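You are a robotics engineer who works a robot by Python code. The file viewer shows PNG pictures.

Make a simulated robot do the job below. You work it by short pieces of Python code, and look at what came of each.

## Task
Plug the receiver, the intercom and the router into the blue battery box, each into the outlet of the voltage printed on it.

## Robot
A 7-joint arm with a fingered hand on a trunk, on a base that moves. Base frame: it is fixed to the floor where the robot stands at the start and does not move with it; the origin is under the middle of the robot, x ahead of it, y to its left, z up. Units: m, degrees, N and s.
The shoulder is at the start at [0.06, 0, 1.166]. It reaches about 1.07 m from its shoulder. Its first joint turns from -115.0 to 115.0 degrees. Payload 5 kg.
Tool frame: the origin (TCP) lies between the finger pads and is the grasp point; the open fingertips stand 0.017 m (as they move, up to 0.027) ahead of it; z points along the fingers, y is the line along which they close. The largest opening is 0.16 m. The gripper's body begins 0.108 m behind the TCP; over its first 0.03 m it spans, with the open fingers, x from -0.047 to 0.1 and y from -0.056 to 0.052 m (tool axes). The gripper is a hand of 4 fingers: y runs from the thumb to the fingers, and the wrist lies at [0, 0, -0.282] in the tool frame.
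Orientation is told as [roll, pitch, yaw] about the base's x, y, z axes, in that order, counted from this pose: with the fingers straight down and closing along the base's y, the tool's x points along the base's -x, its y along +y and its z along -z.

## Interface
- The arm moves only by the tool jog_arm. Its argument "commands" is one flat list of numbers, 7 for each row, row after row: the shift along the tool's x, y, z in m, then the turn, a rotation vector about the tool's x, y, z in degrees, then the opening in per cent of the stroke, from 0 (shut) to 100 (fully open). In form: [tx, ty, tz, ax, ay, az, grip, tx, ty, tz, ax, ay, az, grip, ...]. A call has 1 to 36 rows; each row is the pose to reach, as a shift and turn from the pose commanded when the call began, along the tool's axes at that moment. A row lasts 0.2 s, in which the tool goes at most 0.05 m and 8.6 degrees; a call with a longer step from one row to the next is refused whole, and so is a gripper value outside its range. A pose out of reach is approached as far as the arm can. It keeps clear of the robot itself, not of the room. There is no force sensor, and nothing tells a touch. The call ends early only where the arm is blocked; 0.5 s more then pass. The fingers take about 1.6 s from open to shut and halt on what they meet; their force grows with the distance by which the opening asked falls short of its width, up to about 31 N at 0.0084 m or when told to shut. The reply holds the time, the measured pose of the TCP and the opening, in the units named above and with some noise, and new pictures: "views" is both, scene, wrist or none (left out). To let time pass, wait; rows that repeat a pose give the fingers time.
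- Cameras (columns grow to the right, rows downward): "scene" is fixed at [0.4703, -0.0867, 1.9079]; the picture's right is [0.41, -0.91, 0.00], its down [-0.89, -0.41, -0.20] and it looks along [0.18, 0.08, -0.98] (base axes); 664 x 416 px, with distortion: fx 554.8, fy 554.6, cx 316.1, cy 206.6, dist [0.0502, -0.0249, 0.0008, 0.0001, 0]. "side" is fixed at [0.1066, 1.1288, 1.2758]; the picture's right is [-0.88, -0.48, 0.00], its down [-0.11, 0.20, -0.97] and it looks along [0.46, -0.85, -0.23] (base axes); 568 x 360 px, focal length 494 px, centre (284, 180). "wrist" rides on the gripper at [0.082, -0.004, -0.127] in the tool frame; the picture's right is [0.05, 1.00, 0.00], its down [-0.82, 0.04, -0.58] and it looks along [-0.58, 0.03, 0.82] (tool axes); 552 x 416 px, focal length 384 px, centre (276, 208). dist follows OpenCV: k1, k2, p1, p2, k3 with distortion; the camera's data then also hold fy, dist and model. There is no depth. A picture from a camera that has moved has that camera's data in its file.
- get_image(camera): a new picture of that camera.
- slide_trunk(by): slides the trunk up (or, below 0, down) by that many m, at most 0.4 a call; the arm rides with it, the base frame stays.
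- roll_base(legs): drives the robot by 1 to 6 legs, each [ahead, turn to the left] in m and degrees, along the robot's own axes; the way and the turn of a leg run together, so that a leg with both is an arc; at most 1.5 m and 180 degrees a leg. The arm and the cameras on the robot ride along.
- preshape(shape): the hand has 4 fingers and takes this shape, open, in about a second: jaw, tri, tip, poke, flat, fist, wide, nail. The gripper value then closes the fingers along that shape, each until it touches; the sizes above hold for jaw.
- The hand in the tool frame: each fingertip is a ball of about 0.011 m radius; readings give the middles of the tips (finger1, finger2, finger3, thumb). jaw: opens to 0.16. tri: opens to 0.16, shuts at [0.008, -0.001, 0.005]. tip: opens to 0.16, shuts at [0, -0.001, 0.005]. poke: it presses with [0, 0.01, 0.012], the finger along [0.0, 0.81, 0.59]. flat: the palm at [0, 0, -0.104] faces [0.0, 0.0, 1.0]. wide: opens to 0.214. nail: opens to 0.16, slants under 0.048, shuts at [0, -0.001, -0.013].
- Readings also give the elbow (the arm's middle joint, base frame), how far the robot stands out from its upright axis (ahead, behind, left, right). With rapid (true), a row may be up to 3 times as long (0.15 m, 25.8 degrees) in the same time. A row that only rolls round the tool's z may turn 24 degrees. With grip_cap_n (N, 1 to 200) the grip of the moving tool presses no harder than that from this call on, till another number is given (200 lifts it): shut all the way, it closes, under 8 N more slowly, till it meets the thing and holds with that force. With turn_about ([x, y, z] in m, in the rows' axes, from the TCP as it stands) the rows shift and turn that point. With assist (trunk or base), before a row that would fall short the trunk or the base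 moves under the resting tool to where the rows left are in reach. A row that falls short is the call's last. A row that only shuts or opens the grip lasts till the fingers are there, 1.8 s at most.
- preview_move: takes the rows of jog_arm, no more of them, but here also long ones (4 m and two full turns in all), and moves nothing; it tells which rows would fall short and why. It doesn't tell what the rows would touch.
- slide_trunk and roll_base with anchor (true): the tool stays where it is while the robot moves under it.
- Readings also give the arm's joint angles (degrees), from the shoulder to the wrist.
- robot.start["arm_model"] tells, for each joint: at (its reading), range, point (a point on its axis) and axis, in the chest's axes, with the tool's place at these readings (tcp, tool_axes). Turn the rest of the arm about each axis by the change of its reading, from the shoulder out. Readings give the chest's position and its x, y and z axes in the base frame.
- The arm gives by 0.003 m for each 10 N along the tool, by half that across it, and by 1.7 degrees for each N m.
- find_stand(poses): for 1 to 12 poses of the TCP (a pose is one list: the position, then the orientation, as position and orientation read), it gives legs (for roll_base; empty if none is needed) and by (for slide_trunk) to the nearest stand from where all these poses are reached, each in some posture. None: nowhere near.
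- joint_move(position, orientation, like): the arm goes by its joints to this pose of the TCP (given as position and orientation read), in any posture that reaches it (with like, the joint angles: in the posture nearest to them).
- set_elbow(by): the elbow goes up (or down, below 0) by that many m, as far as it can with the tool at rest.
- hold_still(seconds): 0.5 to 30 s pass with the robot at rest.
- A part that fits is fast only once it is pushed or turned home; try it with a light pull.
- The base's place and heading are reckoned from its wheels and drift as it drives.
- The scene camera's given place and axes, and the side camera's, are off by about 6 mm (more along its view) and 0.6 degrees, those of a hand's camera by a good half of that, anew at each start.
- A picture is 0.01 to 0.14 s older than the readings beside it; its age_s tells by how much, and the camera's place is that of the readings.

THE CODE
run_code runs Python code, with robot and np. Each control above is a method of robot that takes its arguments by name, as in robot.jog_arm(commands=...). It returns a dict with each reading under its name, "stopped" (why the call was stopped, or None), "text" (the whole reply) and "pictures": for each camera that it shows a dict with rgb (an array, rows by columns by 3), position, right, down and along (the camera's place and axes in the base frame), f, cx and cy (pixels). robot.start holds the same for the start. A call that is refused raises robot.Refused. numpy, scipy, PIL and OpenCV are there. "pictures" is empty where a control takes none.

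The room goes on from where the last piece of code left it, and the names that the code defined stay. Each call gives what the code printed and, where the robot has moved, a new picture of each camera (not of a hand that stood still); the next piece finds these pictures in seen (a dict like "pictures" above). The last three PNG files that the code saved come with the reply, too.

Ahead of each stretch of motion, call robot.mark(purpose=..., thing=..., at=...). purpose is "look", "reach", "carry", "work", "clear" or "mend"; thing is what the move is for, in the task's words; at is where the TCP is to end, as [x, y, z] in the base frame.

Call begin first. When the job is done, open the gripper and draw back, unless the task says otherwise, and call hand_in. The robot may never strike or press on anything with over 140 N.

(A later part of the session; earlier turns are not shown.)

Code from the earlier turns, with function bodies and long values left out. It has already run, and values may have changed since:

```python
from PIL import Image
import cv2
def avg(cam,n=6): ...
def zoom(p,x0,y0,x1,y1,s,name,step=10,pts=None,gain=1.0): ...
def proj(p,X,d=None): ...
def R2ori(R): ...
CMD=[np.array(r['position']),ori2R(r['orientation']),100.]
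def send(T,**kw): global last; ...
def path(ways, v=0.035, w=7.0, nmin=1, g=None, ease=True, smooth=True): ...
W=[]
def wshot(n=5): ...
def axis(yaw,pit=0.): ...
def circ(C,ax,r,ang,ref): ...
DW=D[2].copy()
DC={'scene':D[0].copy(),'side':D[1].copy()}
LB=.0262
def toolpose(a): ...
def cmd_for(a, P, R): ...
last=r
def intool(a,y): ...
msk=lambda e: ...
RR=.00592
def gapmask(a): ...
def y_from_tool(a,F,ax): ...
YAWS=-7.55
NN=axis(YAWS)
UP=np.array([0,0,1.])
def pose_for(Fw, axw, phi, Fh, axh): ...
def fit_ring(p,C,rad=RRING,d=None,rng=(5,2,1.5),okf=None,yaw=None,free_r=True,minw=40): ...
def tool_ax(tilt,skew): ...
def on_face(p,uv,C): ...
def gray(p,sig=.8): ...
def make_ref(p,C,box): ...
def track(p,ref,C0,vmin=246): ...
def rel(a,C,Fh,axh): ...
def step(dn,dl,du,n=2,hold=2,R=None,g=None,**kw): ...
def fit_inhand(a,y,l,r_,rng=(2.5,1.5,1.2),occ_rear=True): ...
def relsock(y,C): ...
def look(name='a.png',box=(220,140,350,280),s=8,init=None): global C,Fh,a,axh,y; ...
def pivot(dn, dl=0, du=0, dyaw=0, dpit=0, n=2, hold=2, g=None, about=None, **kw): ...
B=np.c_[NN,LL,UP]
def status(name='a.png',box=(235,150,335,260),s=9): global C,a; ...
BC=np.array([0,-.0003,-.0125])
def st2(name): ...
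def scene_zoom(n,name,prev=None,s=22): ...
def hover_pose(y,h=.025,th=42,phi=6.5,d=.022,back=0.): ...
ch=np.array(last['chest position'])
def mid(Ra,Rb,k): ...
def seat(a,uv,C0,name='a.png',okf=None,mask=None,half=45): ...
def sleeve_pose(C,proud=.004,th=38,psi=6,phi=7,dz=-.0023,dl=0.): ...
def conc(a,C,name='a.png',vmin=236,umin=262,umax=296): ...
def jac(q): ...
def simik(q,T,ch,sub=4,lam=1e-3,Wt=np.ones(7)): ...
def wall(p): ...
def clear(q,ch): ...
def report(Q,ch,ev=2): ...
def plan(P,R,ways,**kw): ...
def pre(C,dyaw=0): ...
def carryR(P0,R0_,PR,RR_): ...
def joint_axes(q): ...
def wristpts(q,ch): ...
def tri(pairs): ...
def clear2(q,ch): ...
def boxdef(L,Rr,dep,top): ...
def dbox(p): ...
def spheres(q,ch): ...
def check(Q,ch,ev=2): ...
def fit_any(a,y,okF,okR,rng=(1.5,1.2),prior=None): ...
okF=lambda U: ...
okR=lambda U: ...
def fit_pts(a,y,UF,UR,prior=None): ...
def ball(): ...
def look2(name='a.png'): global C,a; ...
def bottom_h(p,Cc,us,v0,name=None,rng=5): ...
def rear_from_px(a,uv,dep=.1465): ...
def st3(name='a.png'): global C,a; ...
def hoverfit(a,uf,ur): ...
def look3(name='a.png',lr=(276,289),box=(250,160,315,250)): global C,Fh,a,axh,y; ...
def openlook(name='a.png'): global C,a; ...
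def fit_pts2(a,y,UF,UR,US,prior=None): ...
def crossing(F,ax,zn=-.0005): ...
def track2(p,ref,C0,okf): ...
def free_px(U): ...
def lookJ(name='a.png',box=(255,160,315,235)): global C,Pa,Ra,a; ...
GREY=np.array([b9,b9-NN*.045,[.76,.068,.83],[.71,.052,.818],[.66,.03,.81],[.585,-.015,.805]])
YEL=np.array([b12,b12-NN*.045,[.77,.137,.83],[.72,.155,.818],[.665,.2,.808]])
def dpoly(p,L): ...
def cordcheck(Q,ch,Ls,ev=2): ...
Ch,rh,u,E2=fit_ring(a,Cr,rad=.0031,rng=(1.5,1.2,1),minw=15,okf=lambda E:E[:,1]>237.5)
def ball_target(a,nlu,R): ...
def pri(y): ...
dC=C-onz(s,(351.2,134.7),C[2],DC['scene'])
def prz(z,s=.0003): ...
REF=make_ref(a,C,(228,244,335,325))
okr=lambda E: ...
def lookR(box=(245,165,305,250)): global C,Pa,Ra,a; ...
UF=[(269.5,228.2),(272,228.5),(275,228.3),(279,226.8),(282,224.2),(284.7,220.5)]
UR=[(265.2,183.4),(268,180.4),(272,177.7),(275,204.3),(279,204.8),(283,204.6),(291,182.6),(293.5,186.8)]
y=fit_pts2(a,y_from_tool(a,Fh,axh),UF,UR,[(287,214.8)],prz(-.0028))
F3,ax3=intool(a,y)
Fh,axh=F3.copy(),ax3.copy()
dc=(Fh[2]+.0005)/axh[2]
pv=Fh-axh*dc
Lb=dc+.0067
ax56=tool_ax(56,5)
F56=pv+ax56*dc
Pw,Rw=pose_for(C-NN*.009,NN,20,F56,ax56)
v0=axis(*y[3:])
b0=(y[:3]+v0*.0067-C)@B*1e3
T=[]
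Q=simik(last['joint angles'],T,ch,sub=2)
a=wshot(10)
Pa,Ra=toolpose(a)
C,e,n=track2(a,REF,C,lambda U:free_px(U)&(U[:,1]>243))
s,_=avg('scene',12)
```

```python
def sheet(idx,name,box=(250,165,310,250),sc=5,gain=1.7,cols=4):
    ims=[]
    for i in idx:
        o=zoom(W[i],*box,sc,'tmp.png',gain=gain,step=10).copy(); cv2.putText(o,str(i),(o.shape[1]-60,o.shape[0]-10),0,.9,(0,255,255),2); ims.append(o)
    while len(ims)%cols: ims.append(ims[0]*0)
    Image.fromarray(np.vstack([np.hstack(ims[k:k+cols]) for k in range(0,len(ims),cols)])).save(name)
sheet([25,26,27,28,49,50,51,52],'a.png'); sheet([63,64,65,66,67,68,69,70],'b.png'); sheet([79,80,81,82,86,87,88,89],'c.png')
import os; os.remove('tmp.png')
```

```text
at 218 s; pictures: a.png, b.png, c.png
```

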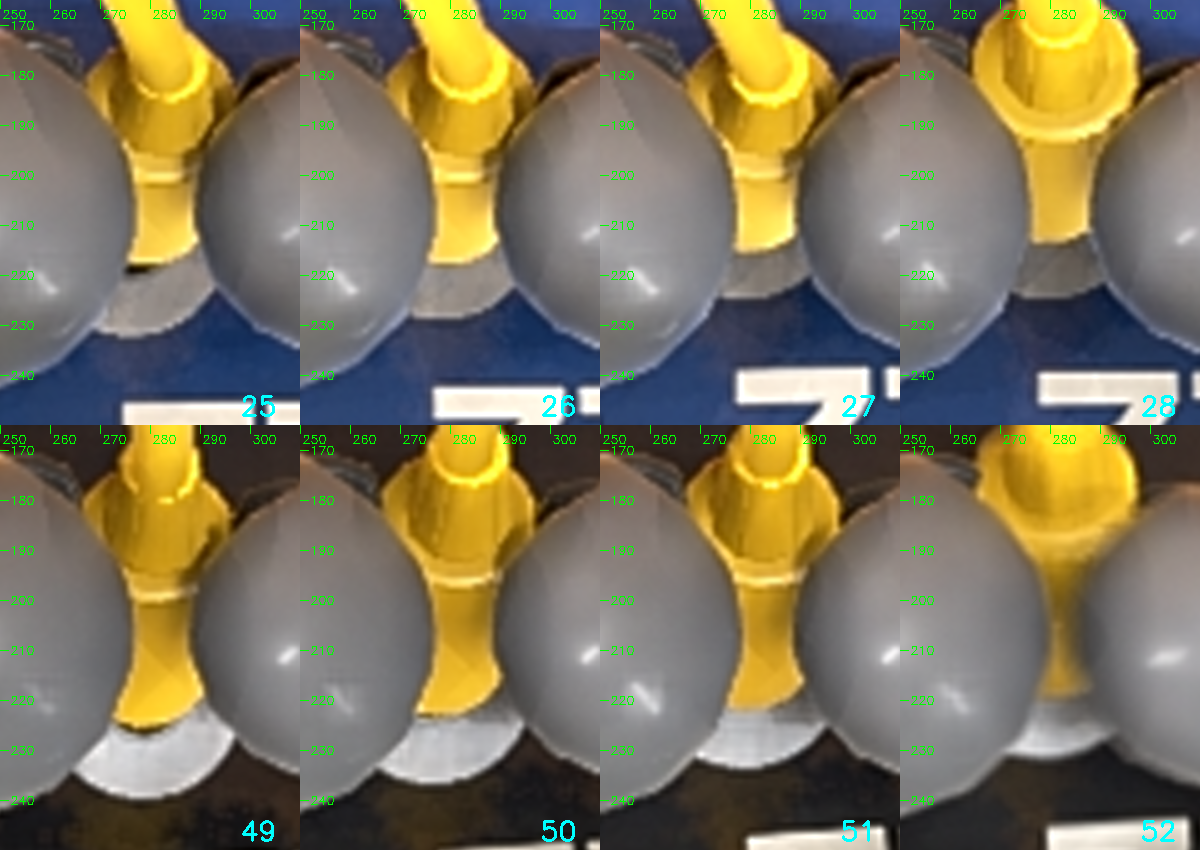

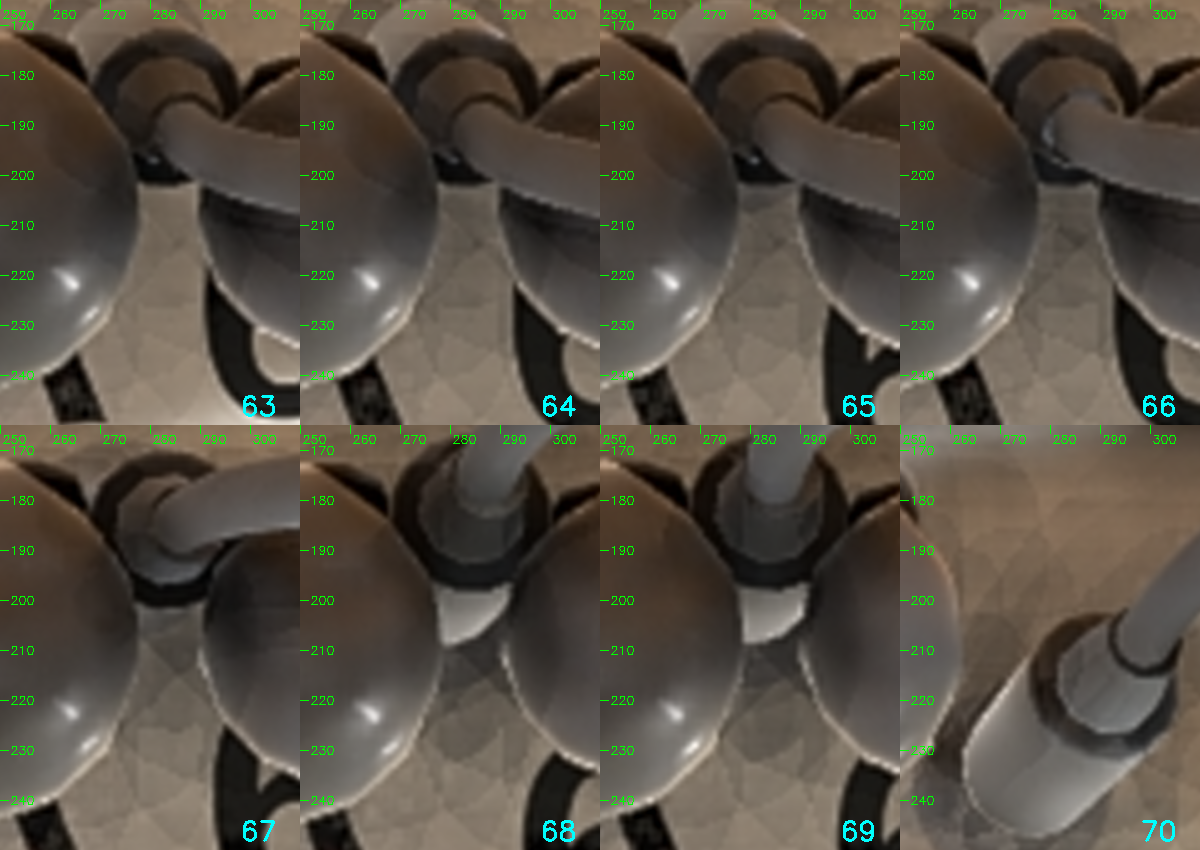

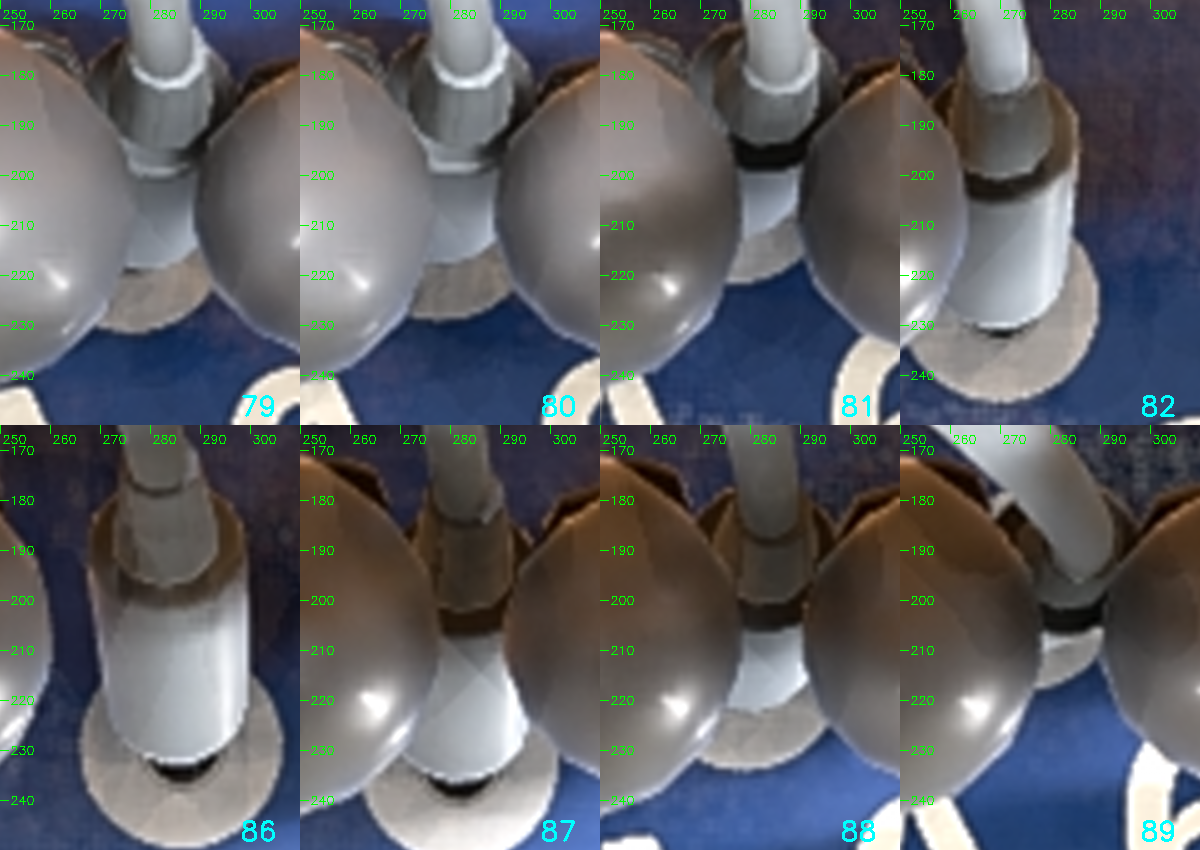

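```python
a=wshot(12); Pa,Ra=toolpose(a); C,e,n=track2(a,REF,C,lambda U:free_px(U)&(U[:,1]>238))
G=np.asarray(a['rgb'],float)
for u in (275,279,283): print(u,[int(G[v,u,0]) for v in range(200,210)])
for u in (270,273,276,279,282,285): print(u,[int(G[v,u,0]-G[v,u,1]) for v in range(222,233)])
UF=[(270,226.7),(273,227.6),(276,227.8),(279,227.3),(282,226.1),(285,224.2),(288,220)]
UR=[(264.8,182.5),(267.5,179),(270.5,176.7),(275,204),(279,204.4),(283,204),(289.5,180),(292,183.5),(293.5,187)]
y=fit_pts2(a,y_from_tool(a,Fh,axh),UF,UR,[]); F3,ax3=intool(a,y); crossing(F3,ax3); relsock(y,C)
y=fit_pts2(a,y_from_tool(a,Fh,axh),UF,UR,[],prz(-.003)); F3,ax3=intool(a,y); crossing(F3,ax3); relsock(y,C)
AN=np.radians(np.arange(0,360,15.)); ax=axis(*y[3:])
zoom(a,250,165,310,245,12,'a.png',gain=1.9,step=5,pts=np.vstack([proj(a,circ(y[:3],ax,RR,AN,UP),DW),proj(a,circ(y[:3]-ax*LB,ax,RR,AN,UP),DW),proj(a,circ(C,NN,.0092,AN,UP),DW)]))
for pit,yw,ph in ((0,0,20),(1.5,0,20),(1.5,1,20),(1.5,0,17)):
    Pw,Rw=pose_for(C-NN*.011,axis(YAWS+yw,pit),ph,F3,ax3); T=path([(Pw,Rw),(Pw+NN*.007,Rw)],v=.004,w=3.5)
    Q=simik(last['joint angles'],T,ch,sub=2); print(pit,yw,ph,R2ori(Rw),'finger3 at 4 proud',((Pw+NN*.007+Rw@a['tips'][2]-C)@B*1e3).round(1)); print(Q[1::2].round(0))
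```

```text
275 [28, 28, 27, 31, 49, 60, 61, 63, 67, 75]
279 [28, 29, 29, 32, 42, 64, 65, 67, 70, 73]
283 [25, 25, 27, 39, 64, 67, 68, 71, 75, 81]
270 [48, 56, 61, 58, 42, 22, 10, 5, 2, 0, -4]
273 [80, 82, 82, 79, 68, 45, 21, 7, 1, -2, -6]
276 [85, 86, 87, 86, 76, 54, 25, 6, -2, -6, -8]
279 [89, 91, 91, 88, 74, 47, 18, 1, -6, -8, -9]
282 [91, 92, 89, 78, 52, 21, 0, -8, -9, -10, -10]
285 [80, 69, 51, 28, 7, -4, -9, -10, -10, -10, -10]
[ 0.1  0.2  0.1 -0.2 -0.4  0.2  0.2 -1.2  0.1  1.3 -0.2 -0.1  0.6  0.2 -0.5 -0.3]
front in tool [-0.0202 -0.0029  0.0099] tilt 32.5 skew 0.1
contact d 19.3 mm, x_c -3.9, y -2.8; rear in tool [ 1.9 -2.8 -4.2]
plug front [-11.3   0.2   3.8] pin ball [-5.   0.3  5.4] rear [-36.7  -0.2  -2.7] yaw,pitch 0.8 14.2
[ 0.2  0.3  0.2 -0.1 -0.4  0.2  0.3 -0.7  0.6  1.9  0.3  0.5  1.1  0.6 -0.2  0.  -0.6]
front in tool [-0.0209 -0.0028  0.0108] tilt 32.3 skew 0.1
contact d 21.2 mm, x_c -3.0, y -2.8; rear in tool [ 1.3 -2.8 -3.2]
plug front [-10.2   0.4   3.7] pin ball [-3.9  0.5  5.3] rear [-35.5   0.1  -2.8] yaw,pitch 0.7 14.5
0 0 20 [ 23.2958 -30.1373 -19.6276] finger3 at 4 proud [-1.4 94.7 48.9]
[[  5.  54.   0.  97. -40. -25. -27.]
 [ 17.  55.  17.  93. -69.  -7. -15.]
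 [ 32.  63.  40.  90. -84.  13. -23.]]
1.5 0 20 [ 23.6643 -31.6036 -19.8166] finger3 at 4 proud [-2.7 94.7 49. ]
[[  4.  54.   0.  97. -39. -25. -27.]
 [ 14.  54.  13.  94. -63. -10. -17.]
 [ 24.  58.  27.  92. -78.   2. -15.]]
1.5 1 20 [ 23.6643 -31.6036 -18.8166] finger3 at 4 proud [-4.4 94.7 49. ]
[[  5.  54.   0.  97. -40. -25. -27.]
 [ 15.  55.  14.  94. -66. -10. -15.]
 [ 29.  61.  35.  91. -85.   7. -17.]]
1.5 0 17 [ 20.2013 -32.1961 -18.0648] finger3 at 4 proud [-2.6 97.1 43.9]
[[  3.  54.  -1.  98. -38. -25. -29.]
 [ 11.  54.  10.  94. -58.  -9. -21.]
 [ 19.  56.  21.  92. -68.   1. -22.]]
at 218 s; pictures: a.png
```

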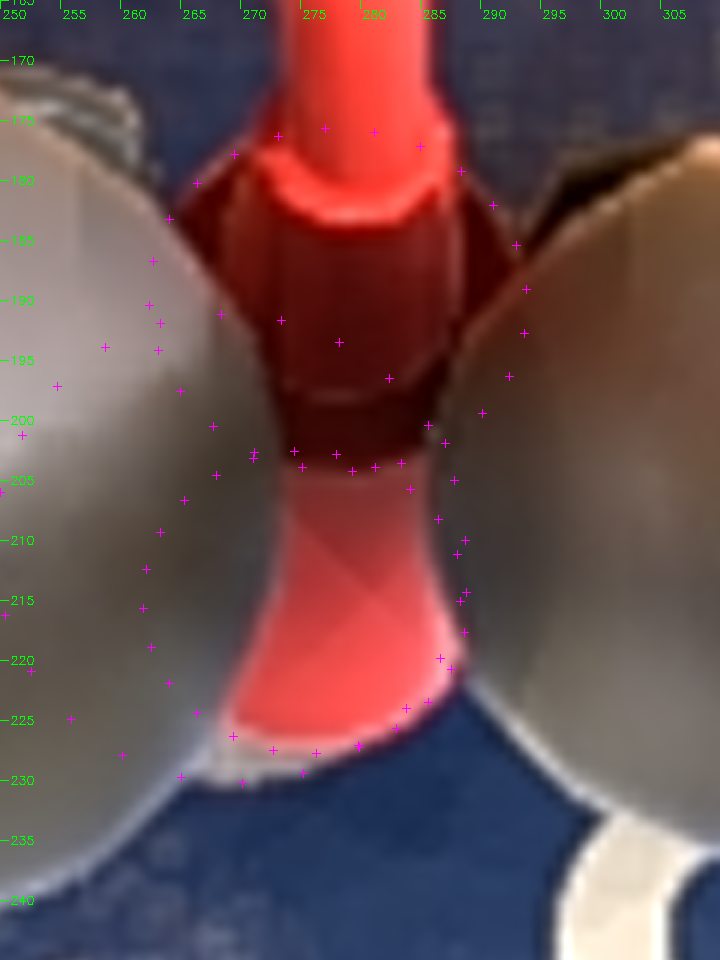

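```python
Fh,axh=F3.copy(),ax3.copy(); Bh=Fh+axh*.0067
axw=axis(YAWS+1.5,8)
Pw,Rw=pose_for(C-NN*.0048-UP*.0003-axw*.0067,axw,20,Fh,axh); Pc,Rc=cmd_for(a,Pw,Rw); print(R2ori(Rw),((Pc-CMD[0])@B*1e3).round(1),'finger3',((Pw+Rw@a['tips'][2]-C)@B*1e3).round(1))
T=[(CMD[0]+(Pc-CMD[0])*k-NN*e_*1e-3,mid(CMD[1],Rc,k),0) for k,e_ in((.15,.6),(.5,.5),(.85,.2),(1,0),(1,0),(1,0))]
check(simik(last['joint angles'],T,ch,sub=2),ch,2)
robot.mark(purpose='mend',thing='red plug rode up the ring: set its tip into the 5 V outlet again',at=[float(v) for v in Pc+NN*.006])
send(T,grip_cap_n=15)
okr=lambda E:(E[:,1]>218)&(E[:,1]>236-(E[:,0]-257)*1.0)&(E[:,0]>260)&(E[:,1]>218+(E[:,0]-289)*1.3)
lookR(box=(250,165,310,250))
```

```text
[ 25.412  -37.9435 -19.315 ] [-1.9 -0.9 -2.4] finger3 [-18.2  94.4  47.6]
0 [  2.  55.  -3.  99. -30. -32. -32.] box 0.014 f3c bat wall 0.226 wr2 table 0.021 thumb2
2 [  6.  55.   1.  97. -42. -24. -26.] box 0.011 f3c bat wall 0.228 wr2 table 0.021 thumb2
4 [  7.  54.   2.  96. -45. -22. -25.] box 0.011 f3c bat wall 0.228 elb table 0.021 thumb2
5 [  7.  54.   2.  96. -45. -22. -25.] box 0.011 f3c bat wall 0.228 elb table 0.021 thumb2
t 219.8 pos [0.8118, 0.0155, 0.8349] ori [25.3, -37.9, -19.4] w 0.0013 stopped None
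 tips [[0.0304, 0.095, 0.0038], [0.0004, 0.0101, -0.011], [-0.0299, 0.095, 0.0043], [-0.0002, -0.018, -0.0124]]
 q [6.8, 54.3, 2.6, 96.1, -45.7, -21.9, -24.6] elbow [0.3949, -0.0362, 1.3604] chest [0.0003, -0.0002, 1.1669]
track [0.1 0.7 0.6] 6.4 ring-track [-0.   -0.02 -0.04] [273.9 221.2] 16 pads [-42.2  -1.8   4.2] lag [-0.7  1.1 -2.7]
front [-11.2  -0.4  -0.4] pin ball [-4.74 -0.28  0.52] yaw,pitch [1.4 7.9] finger3 [-15.  88.  43.]
at 220 s; pictures: scene, wrist, side, a.png
```

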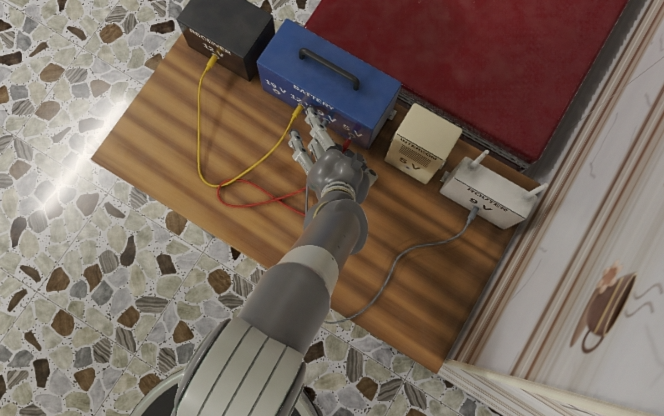

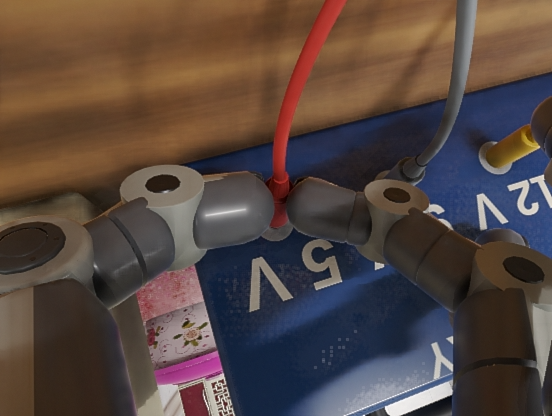

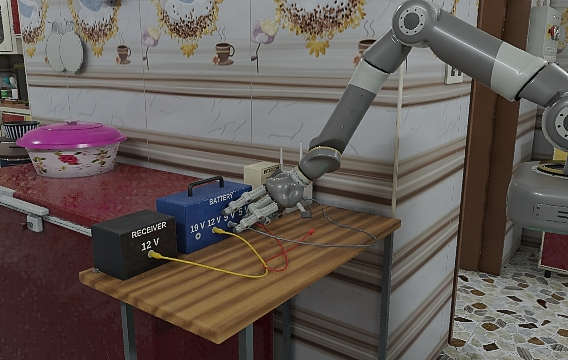

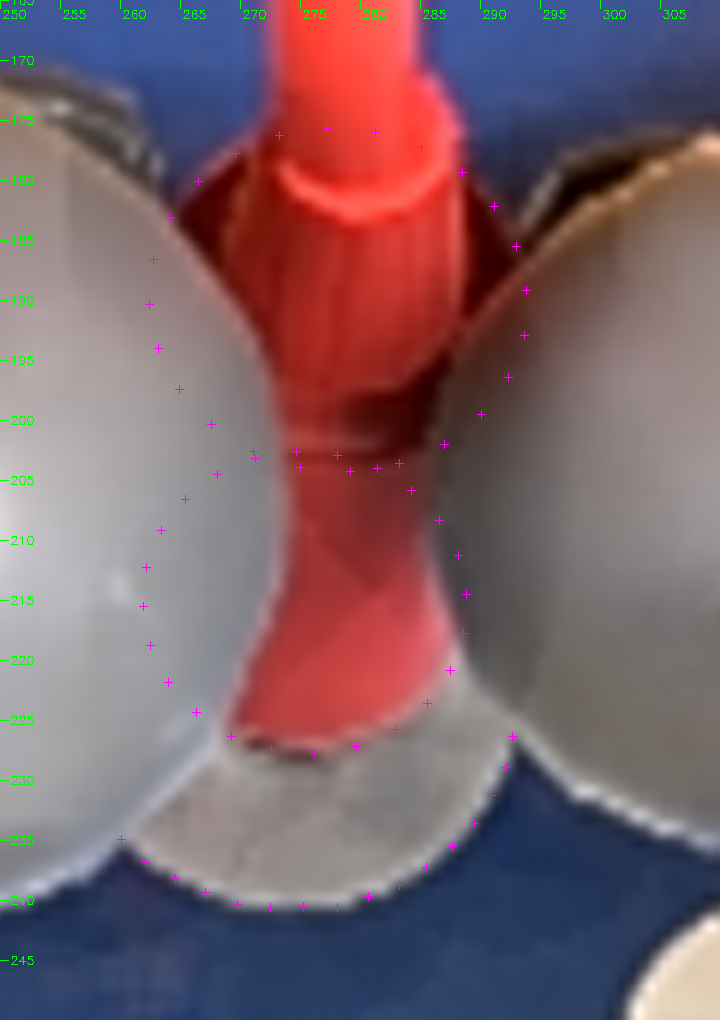

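```python
Fh=Fh+np.array([.00016,0,.00011]); Bh=Fh+axh*.0067
axw=axis(YAWS+3.5,9.5)
Pw,Rw=pose_for(C-NN*.0036-UP*.0001-axw*.0067,axw,20,Fh,axh); Pc,Rc=cmd_for(a,Pw,Rw); print(((Pc-CMD[0])@B*1e3).round(1))
T=[(CMD[0]+(Pc-CMD[0])*k,mid(CMD[1],Rc,k),0) for k in(.5,1,1,1)]
send(T); lookR(box=(250,165,310,250))
b=(Pa+Ra@(Fh+axh*.008)-C)@B*1e3; print('pin',b)
```

```text
[ 1.1 -0.9 -1.3]
t 220.6 pos [0.8116, 0.0134, 0.8339] ori [25.8, -39.4, -17.6] w 0.0013 stopped None
 tips [[0.0304, 0.095, 0.0038], [0.0004, 0.0101, -0.011], [-0.0299, 0.095, 0.0043], [-0.0002, -0.018, -0.0124]]
 q [7.4, 54.9, 2.3, 96.2, -45.7, -24.8, -25.8] elbow [0.4001, -0.039, 1.3574] chest [0.0004, -0.0002, 1.167]
track [ 0.5 -0.2  0.5] 12.2 ring-track [ 0.   -0.13 -0.03] [275.2 221.1] 16 pads [-41.8  -3.9   3. ] lag [-0.5  2.9 -2.7]
front [-10.8  -1.4  -1. ] pin ball [-4.39 -1.02  0.07] yaw,pitch [3.4 9.5] finger3 [-19.  87.  42.]
pin [-2.9146 -0.9302  0.3181]
at 221 s; pictures: scene, wrist, side, a.png
```

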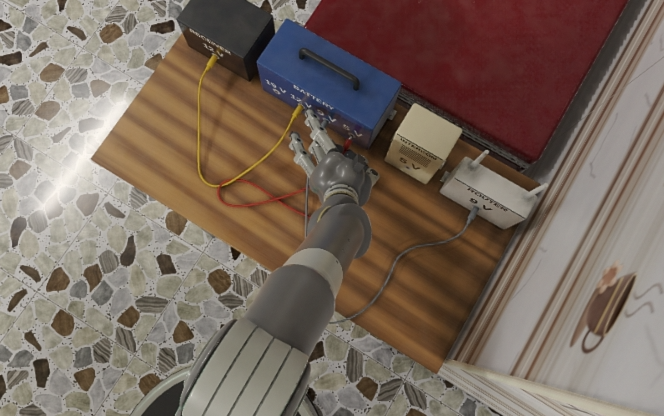

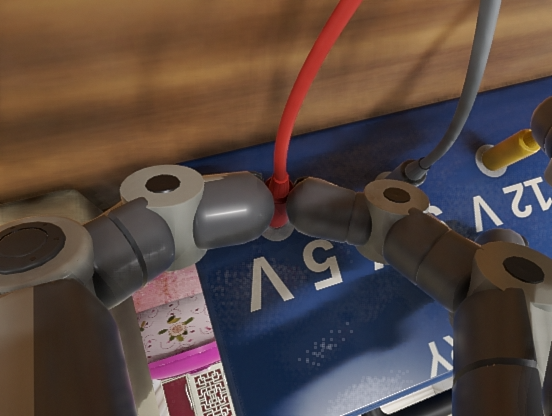

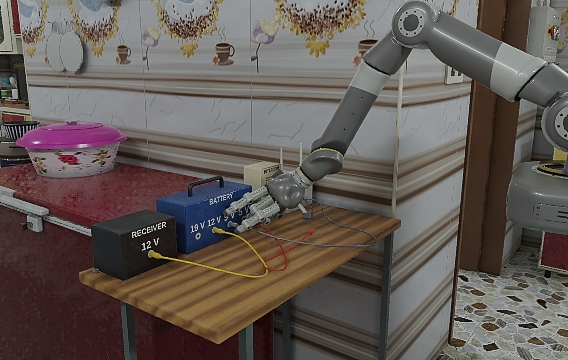

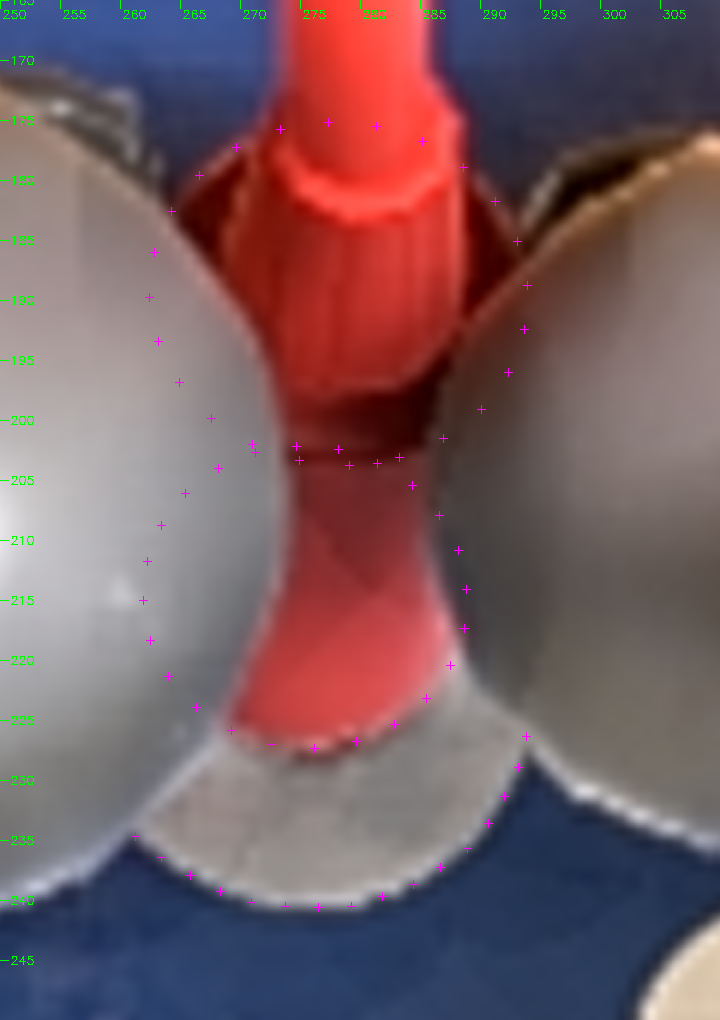

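```python
REF=make_ref(a,C,(232,243,340,322))
step(.7,1.0,-.2,n=1,hold=2); lookR(box=(250,165,310,250))
b=(Pa+Ra@(Fh+axh*.008)-C)@B*1e3; print('pin',b)
if abs(b[1])<.45 and abs(b[2])<.45:
    robot.mark(purpose='work',thing='plug the red lead into the battery box 5 V outlet',at=[float(v) for v in CMD[0]+NN*.01])
    step(4.2,-b[1]*.7,-b[2]*.7,n=3,hold=2); lookR(box=(250,165,310,250))
```

```text
t 221.4 pos [0.812, 0.0158, 0.8346] ori [25.8, -39.4, -17.6] w 0.0012 stopped None
 tips [[0.0304, 0.095, 0.0038], [0.0004, 0.0101, -0.011], [-0.0299, 0.095, 0.0043], [0.0006, -0.0181, -0.0138]]
 q [7.2, 55.0, 2.3, 96.1, -45.5, -24.7, -25.8] elbow [0.3986, -0.0399, 1.3554] chest [0.0003, -0.0001, 1.1669]
track [ 1.1 -0.4  0.8] 3.9 ring-track [ 0.   -0.05 -0.01] [271.8 223. ] 16 pads [-41.1  -1.9   2.5] lag [-1.1  2.1 -2.7]
front [-10.1   0.6  -1.5] pin ball [-3.65  1.   -0.46] yaw,pitch [3.4 9.4] finger3 [-18.  89.  42.]
pin [-2.1772  1.095  -0.2142]
at 221 s; pictures: scene, wrist, side, a.png
```

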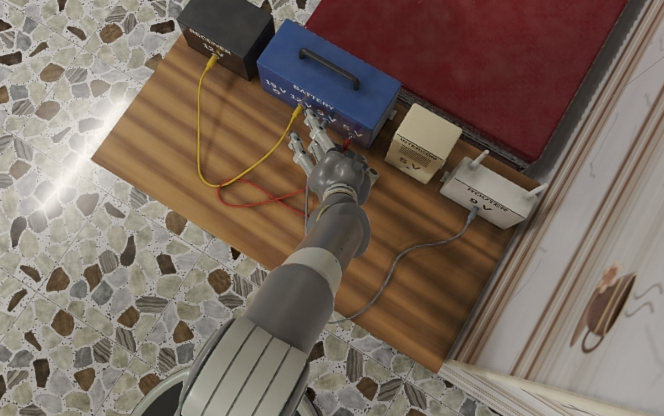

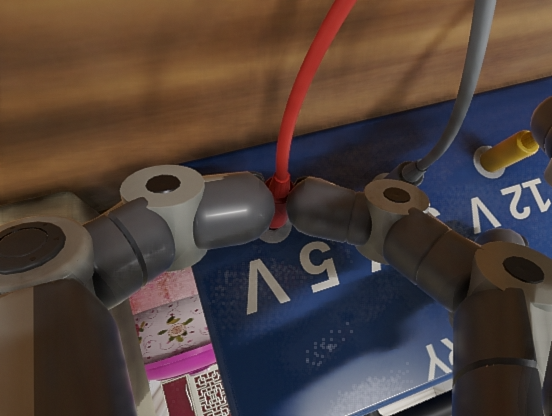

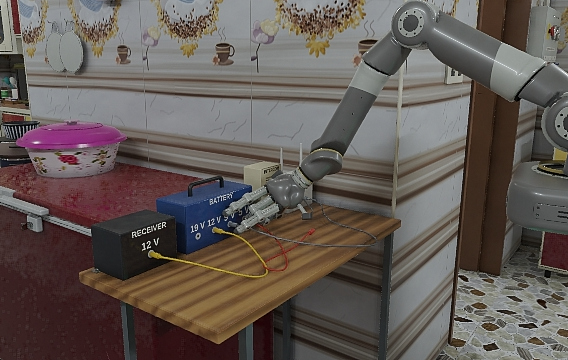

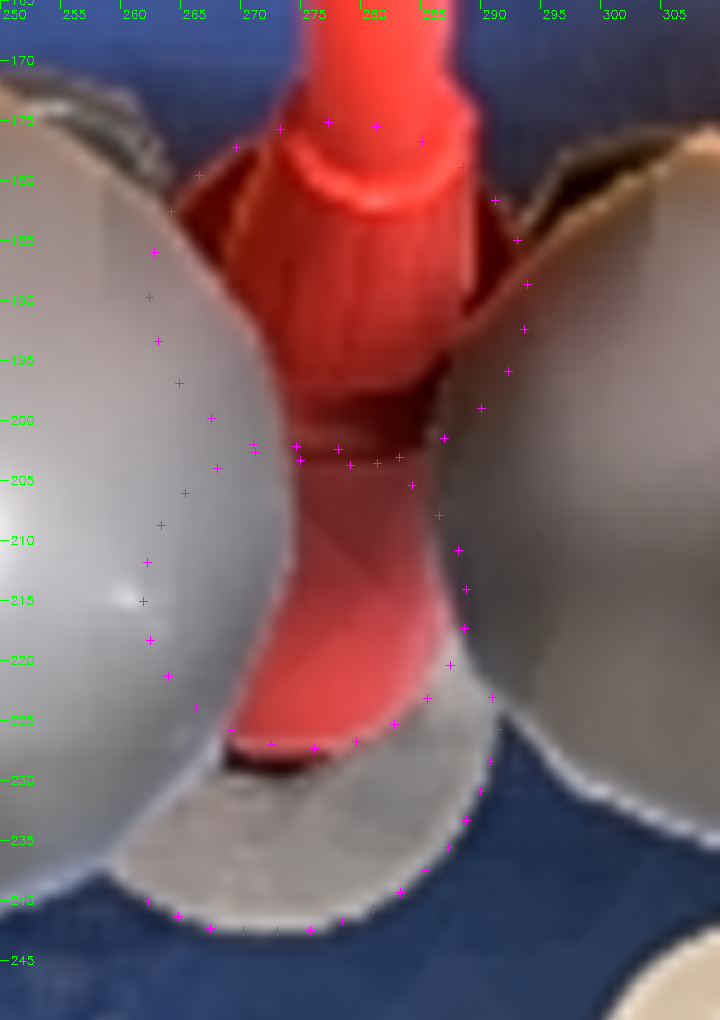

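```python
a=wshot(14); Pa,Ra=toolpose(a); C,e,n=track2(a,REF,C,lambda U:free_px(U)&(U[:,1]>243))
G=np.asarray(a['rgb'],float)
for u in (270,273,276,279,282,285): print(u,[int(G[v,u,0]) for v in range(220,233)],[int(G[v,u,0]-G[v,u,1]) for v in range(220,233)])
UF=[(270,227.2),(273,227.7),(276,227.6),(279,226.5),(282,224.8),(285,221.8),(287.2,217.5)]
UR=[(264.5,182.3),(267.5,178.7),(270.5,176.5),(275.5,203.4),(279,203.7),(283,203.3),(290,179.8),(292.3,183.2),(293.5,186.5)]
y=fit_pts2(a,y_from_tool(a,Fh,axh),UF,UR,[],prz(-.003)); F3,ax3=intool(a,y); crossing(F3,ax3); relsock(y,C); ax=axis(*y[3:])
s,_=avg('scene',24); s_now=s
pts=proj(s,np.array([C,y[:3],y[:3]-ax*LB])-dC,DC['scene']); pts+=np.array([351.2,134.8])-pts[0]
zoom(s,338,126,362,150,36,'c.png',gain=2,step=2,pts=pts)
zoom(a,255,205,300,250,18,'a.png',gain=3,step=5)
```

```text
270 [59, 65, 75, 81, 81, 81, 82, 89, 35, 27, 74, 66, 77] [9, 15, 21, 28, 36, 44, 45, 37, 22, 10, 5, 5, 5]
273 [91, 96, 100, 103, 103, 103, 101, 102, 61, 22, 45, 62, 68] [60, 64, 67, 68, 69, 69, 67, 55, 36, 17, 8, 5, 4]
276 [103, 107, 110, 112, 112, 112, 110, 107, 61, 52, 58, 66, 74] [69, 72, 74, 75, 76, 76, 72, 59, 36, 15, 6, 4, 4]
279 [111, 112, 115, 116, 117, 114, 109, 99, 74, 74, 71, 68, 67] [73, 75, 76, 77, 77, 73, 61, 39, 18, 7, 3, 2, 3]
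282 [111, 113, 114, 114, 112, 108, 84, 74, 71, 70, 68, 66, 64] [70, 70, 71, 68, 61, 46, 26, 10, 4, 2, 1, 1, 1]
285 [109, 109, 105, 99, 78, 69, 66, 67, 70, 70, 70, 69, 66] [51, 45, 38, 28, 16, 7, 2, 1, 1, 1, 1, 1, 1]
[ 0.5  0.5  0.5 -0.5 -0.7 -0.4  1.  -0.2  0.   0.8  0.4  0.2  0.5  0.9  0.1 -0.5 -0.4]
front in tool [-0.0208 -0.0036  0.0107] tilt 31.8 skew 2.0
contact d 21.2 mm, x_c -2.8, y -2.9; rear in tool [ 1.5 -2.7 -3.1]
plug front [-10.1  -0.2  -1.6] pin ball [-3.7 -0.  -0.6] rear [-35.9  -0.9  -5.8] yaw,pitch 1.6 9.2
at 221 s; pictures: c.png, a.png
```

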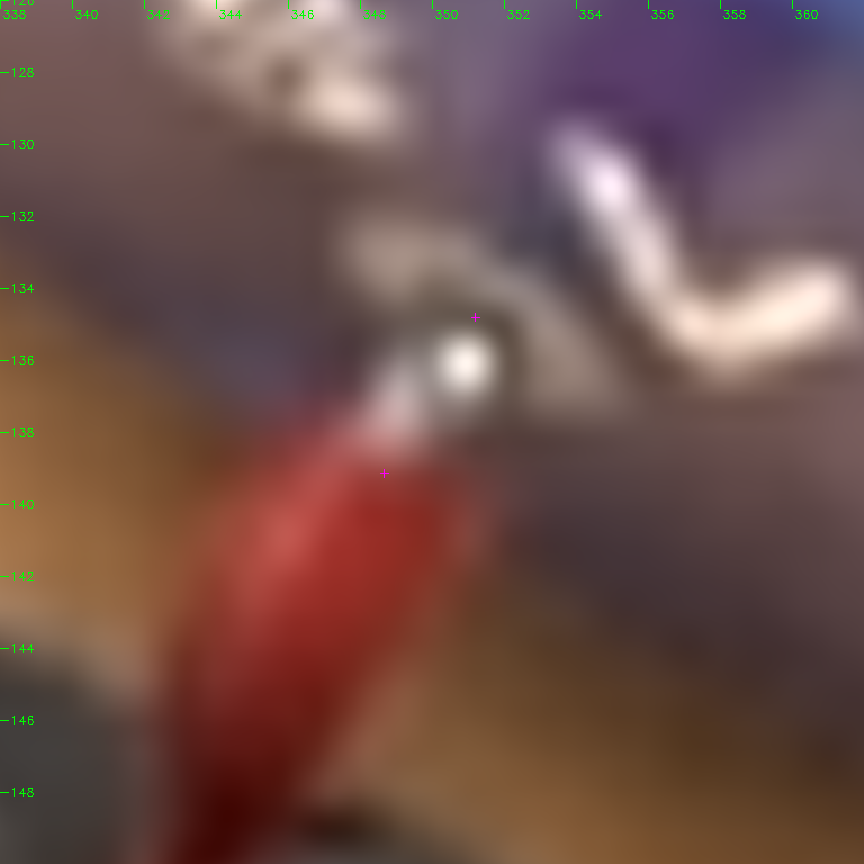

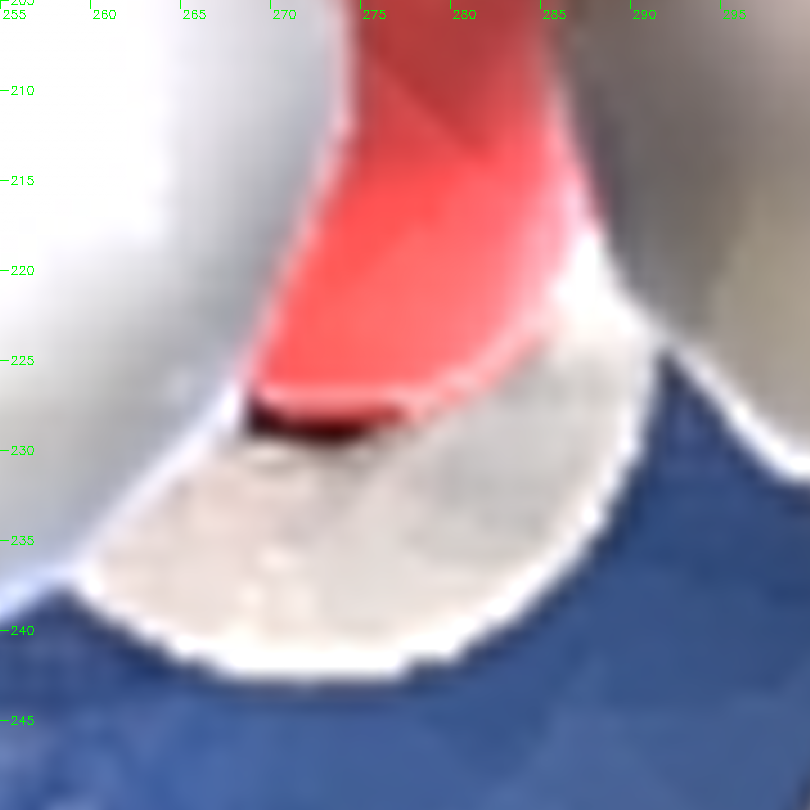

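```python
Fh,axh=F3.copy(),ax3.copy()
robot.mark(purpose='work',thing='plug the red lead into the battery box 5 V outlet',at=[float(v) for v in CMD[0]+NN*.01])
step(3.2,-.2,.45,n=3,hold=2); lookR(box=(250,165,310,250))
s,_=avg('scene',16); zoom(s,338,126,362,150,36,'c.png',gain=2,step=2,pts=pts);
```

```text
t 222.8 pos [0.8147, 0.015, 0.8352] ori [25.8, -39.3, -17.6] w 0.0011 stopped None
 tips [[0.0304, 0.095, 0.0038], [0.0004, 0.0101, -0.011], [-0.03, 0.0939, 0.005], [0.0002, -0.0177, -0.0124]]
 q [7.5, 55.3, 2.7, 95.5, -46.3, -24.3, -25.3] elbow [0.3965, -0.0413, 1.3529] chest [0.0001, -0.0, 1.1669]
track [ 0.   0.  -0.5] 4.7 ring-track [ 0.   -0.04 -0.04] [273.6 222.7] 15 pads [-38.5  -2.3   2. ] lag [ 0.6  1.8 -0.5]
front [-7.5 -0.5 -2.2] pin ball [-1.1  -0.32 -1.12] yaw,pitch [1.6 9.1] finger3 [-15.  88.  41.]
at 223 s; pictures: scene, wrist, side, a.png, c.png
```

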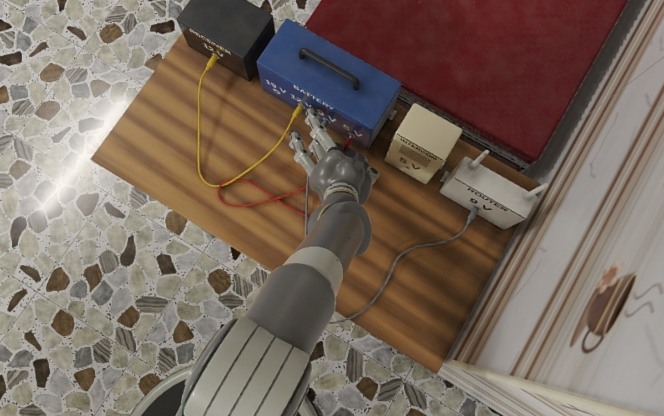

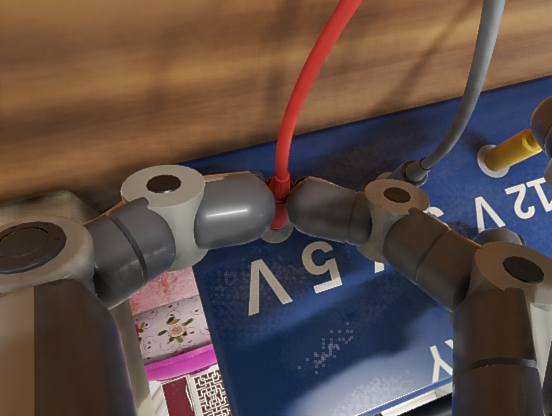

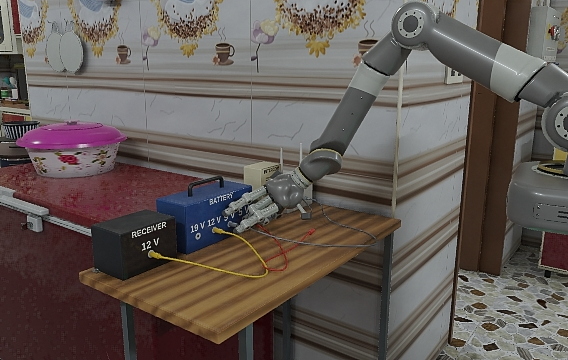

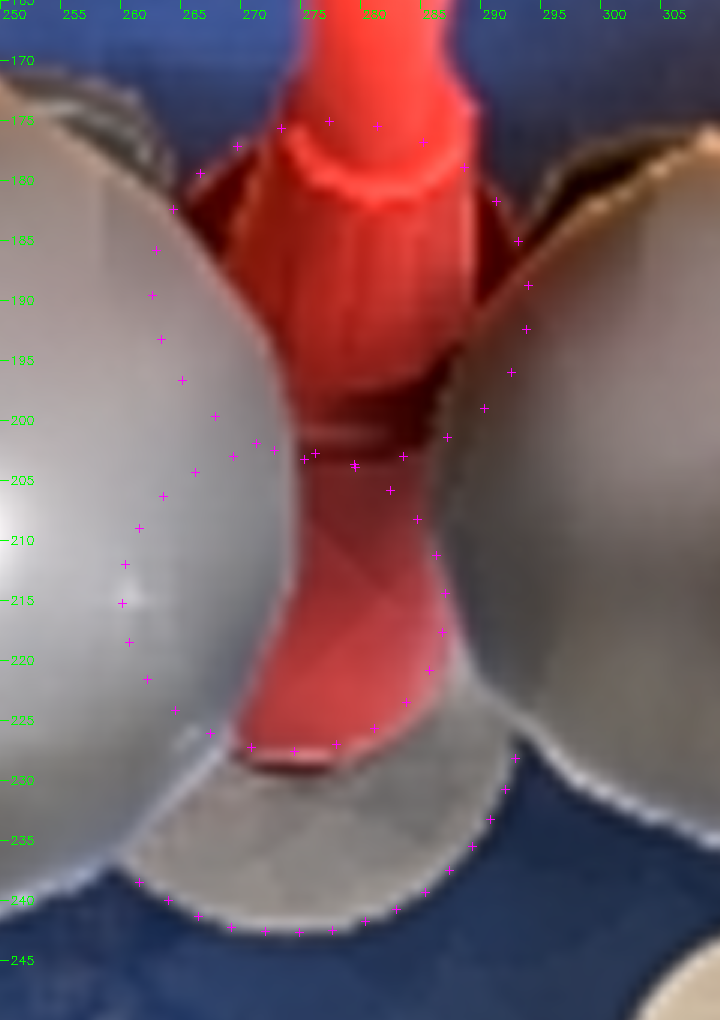

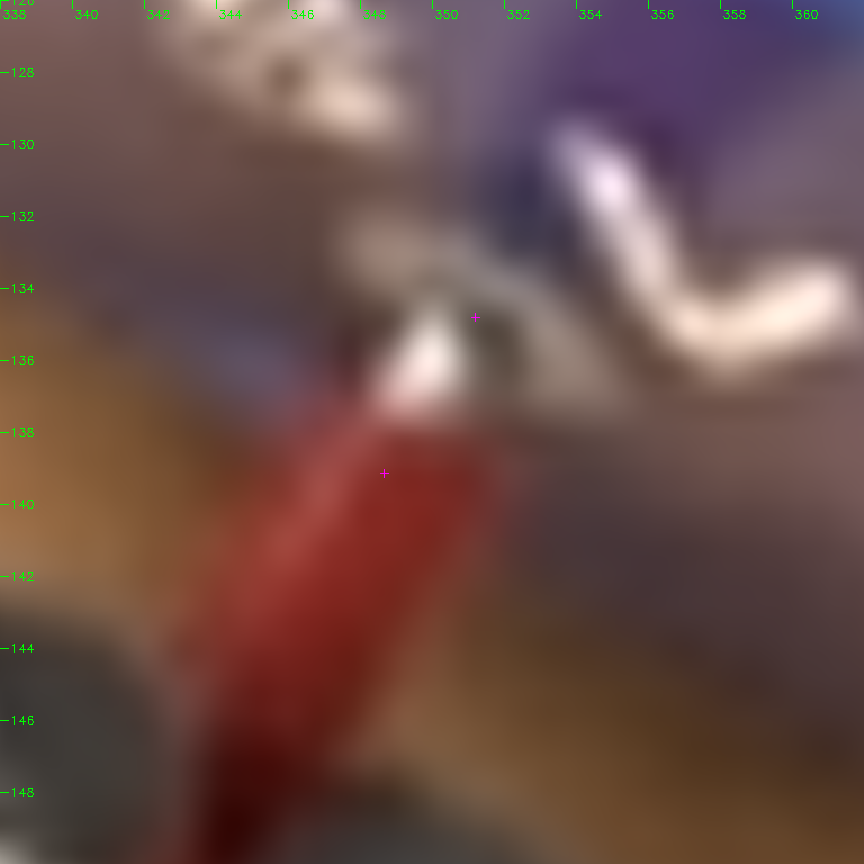

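```python
step(2.6,0,.7,n=2,hold=2); lookR(box=(250,165,310,250))
s,_=avg('scene',16); zoom(s,338,126,362,150,36,'c.png',gain=2,step=2,pts=pts);
```

```text
t 223.7 pos [0.8141, 0.0138, 0.8338] ori [25.8, -39.2, -17.6] w 0.0011 stopped None
 tips [[0.0304, 0.095, 0.0038], [0.0004, 0.0101, -0.011], [-0.03, 0.0939, 0.005], [0.0002, -0.0176, -0.0143]]
 q [7.7, 55.3, 2.9, 95.3, -47.1, -23.9, -24.9] elbow [0.397, -0.0443, 1.3528] chest [-0.0002, -0.0, 1.1669]
track [0.4 0.  1. ] 6.8 ring-track [ 0.   -0.08 -0.04] [273.2 221.2] 15 pads [-38.   -2.2   2.7] lag [ 2.3  1.8 -2. ]
front [-7.  -0.5 -1.5] pin ball [-0.57 -0.31 -0.47] yaw,pitch [1.5 9. ] finger3 [-15.  88.  41.]
at 224 s; pictures: scene, wrist, side, a.png, c.png
```

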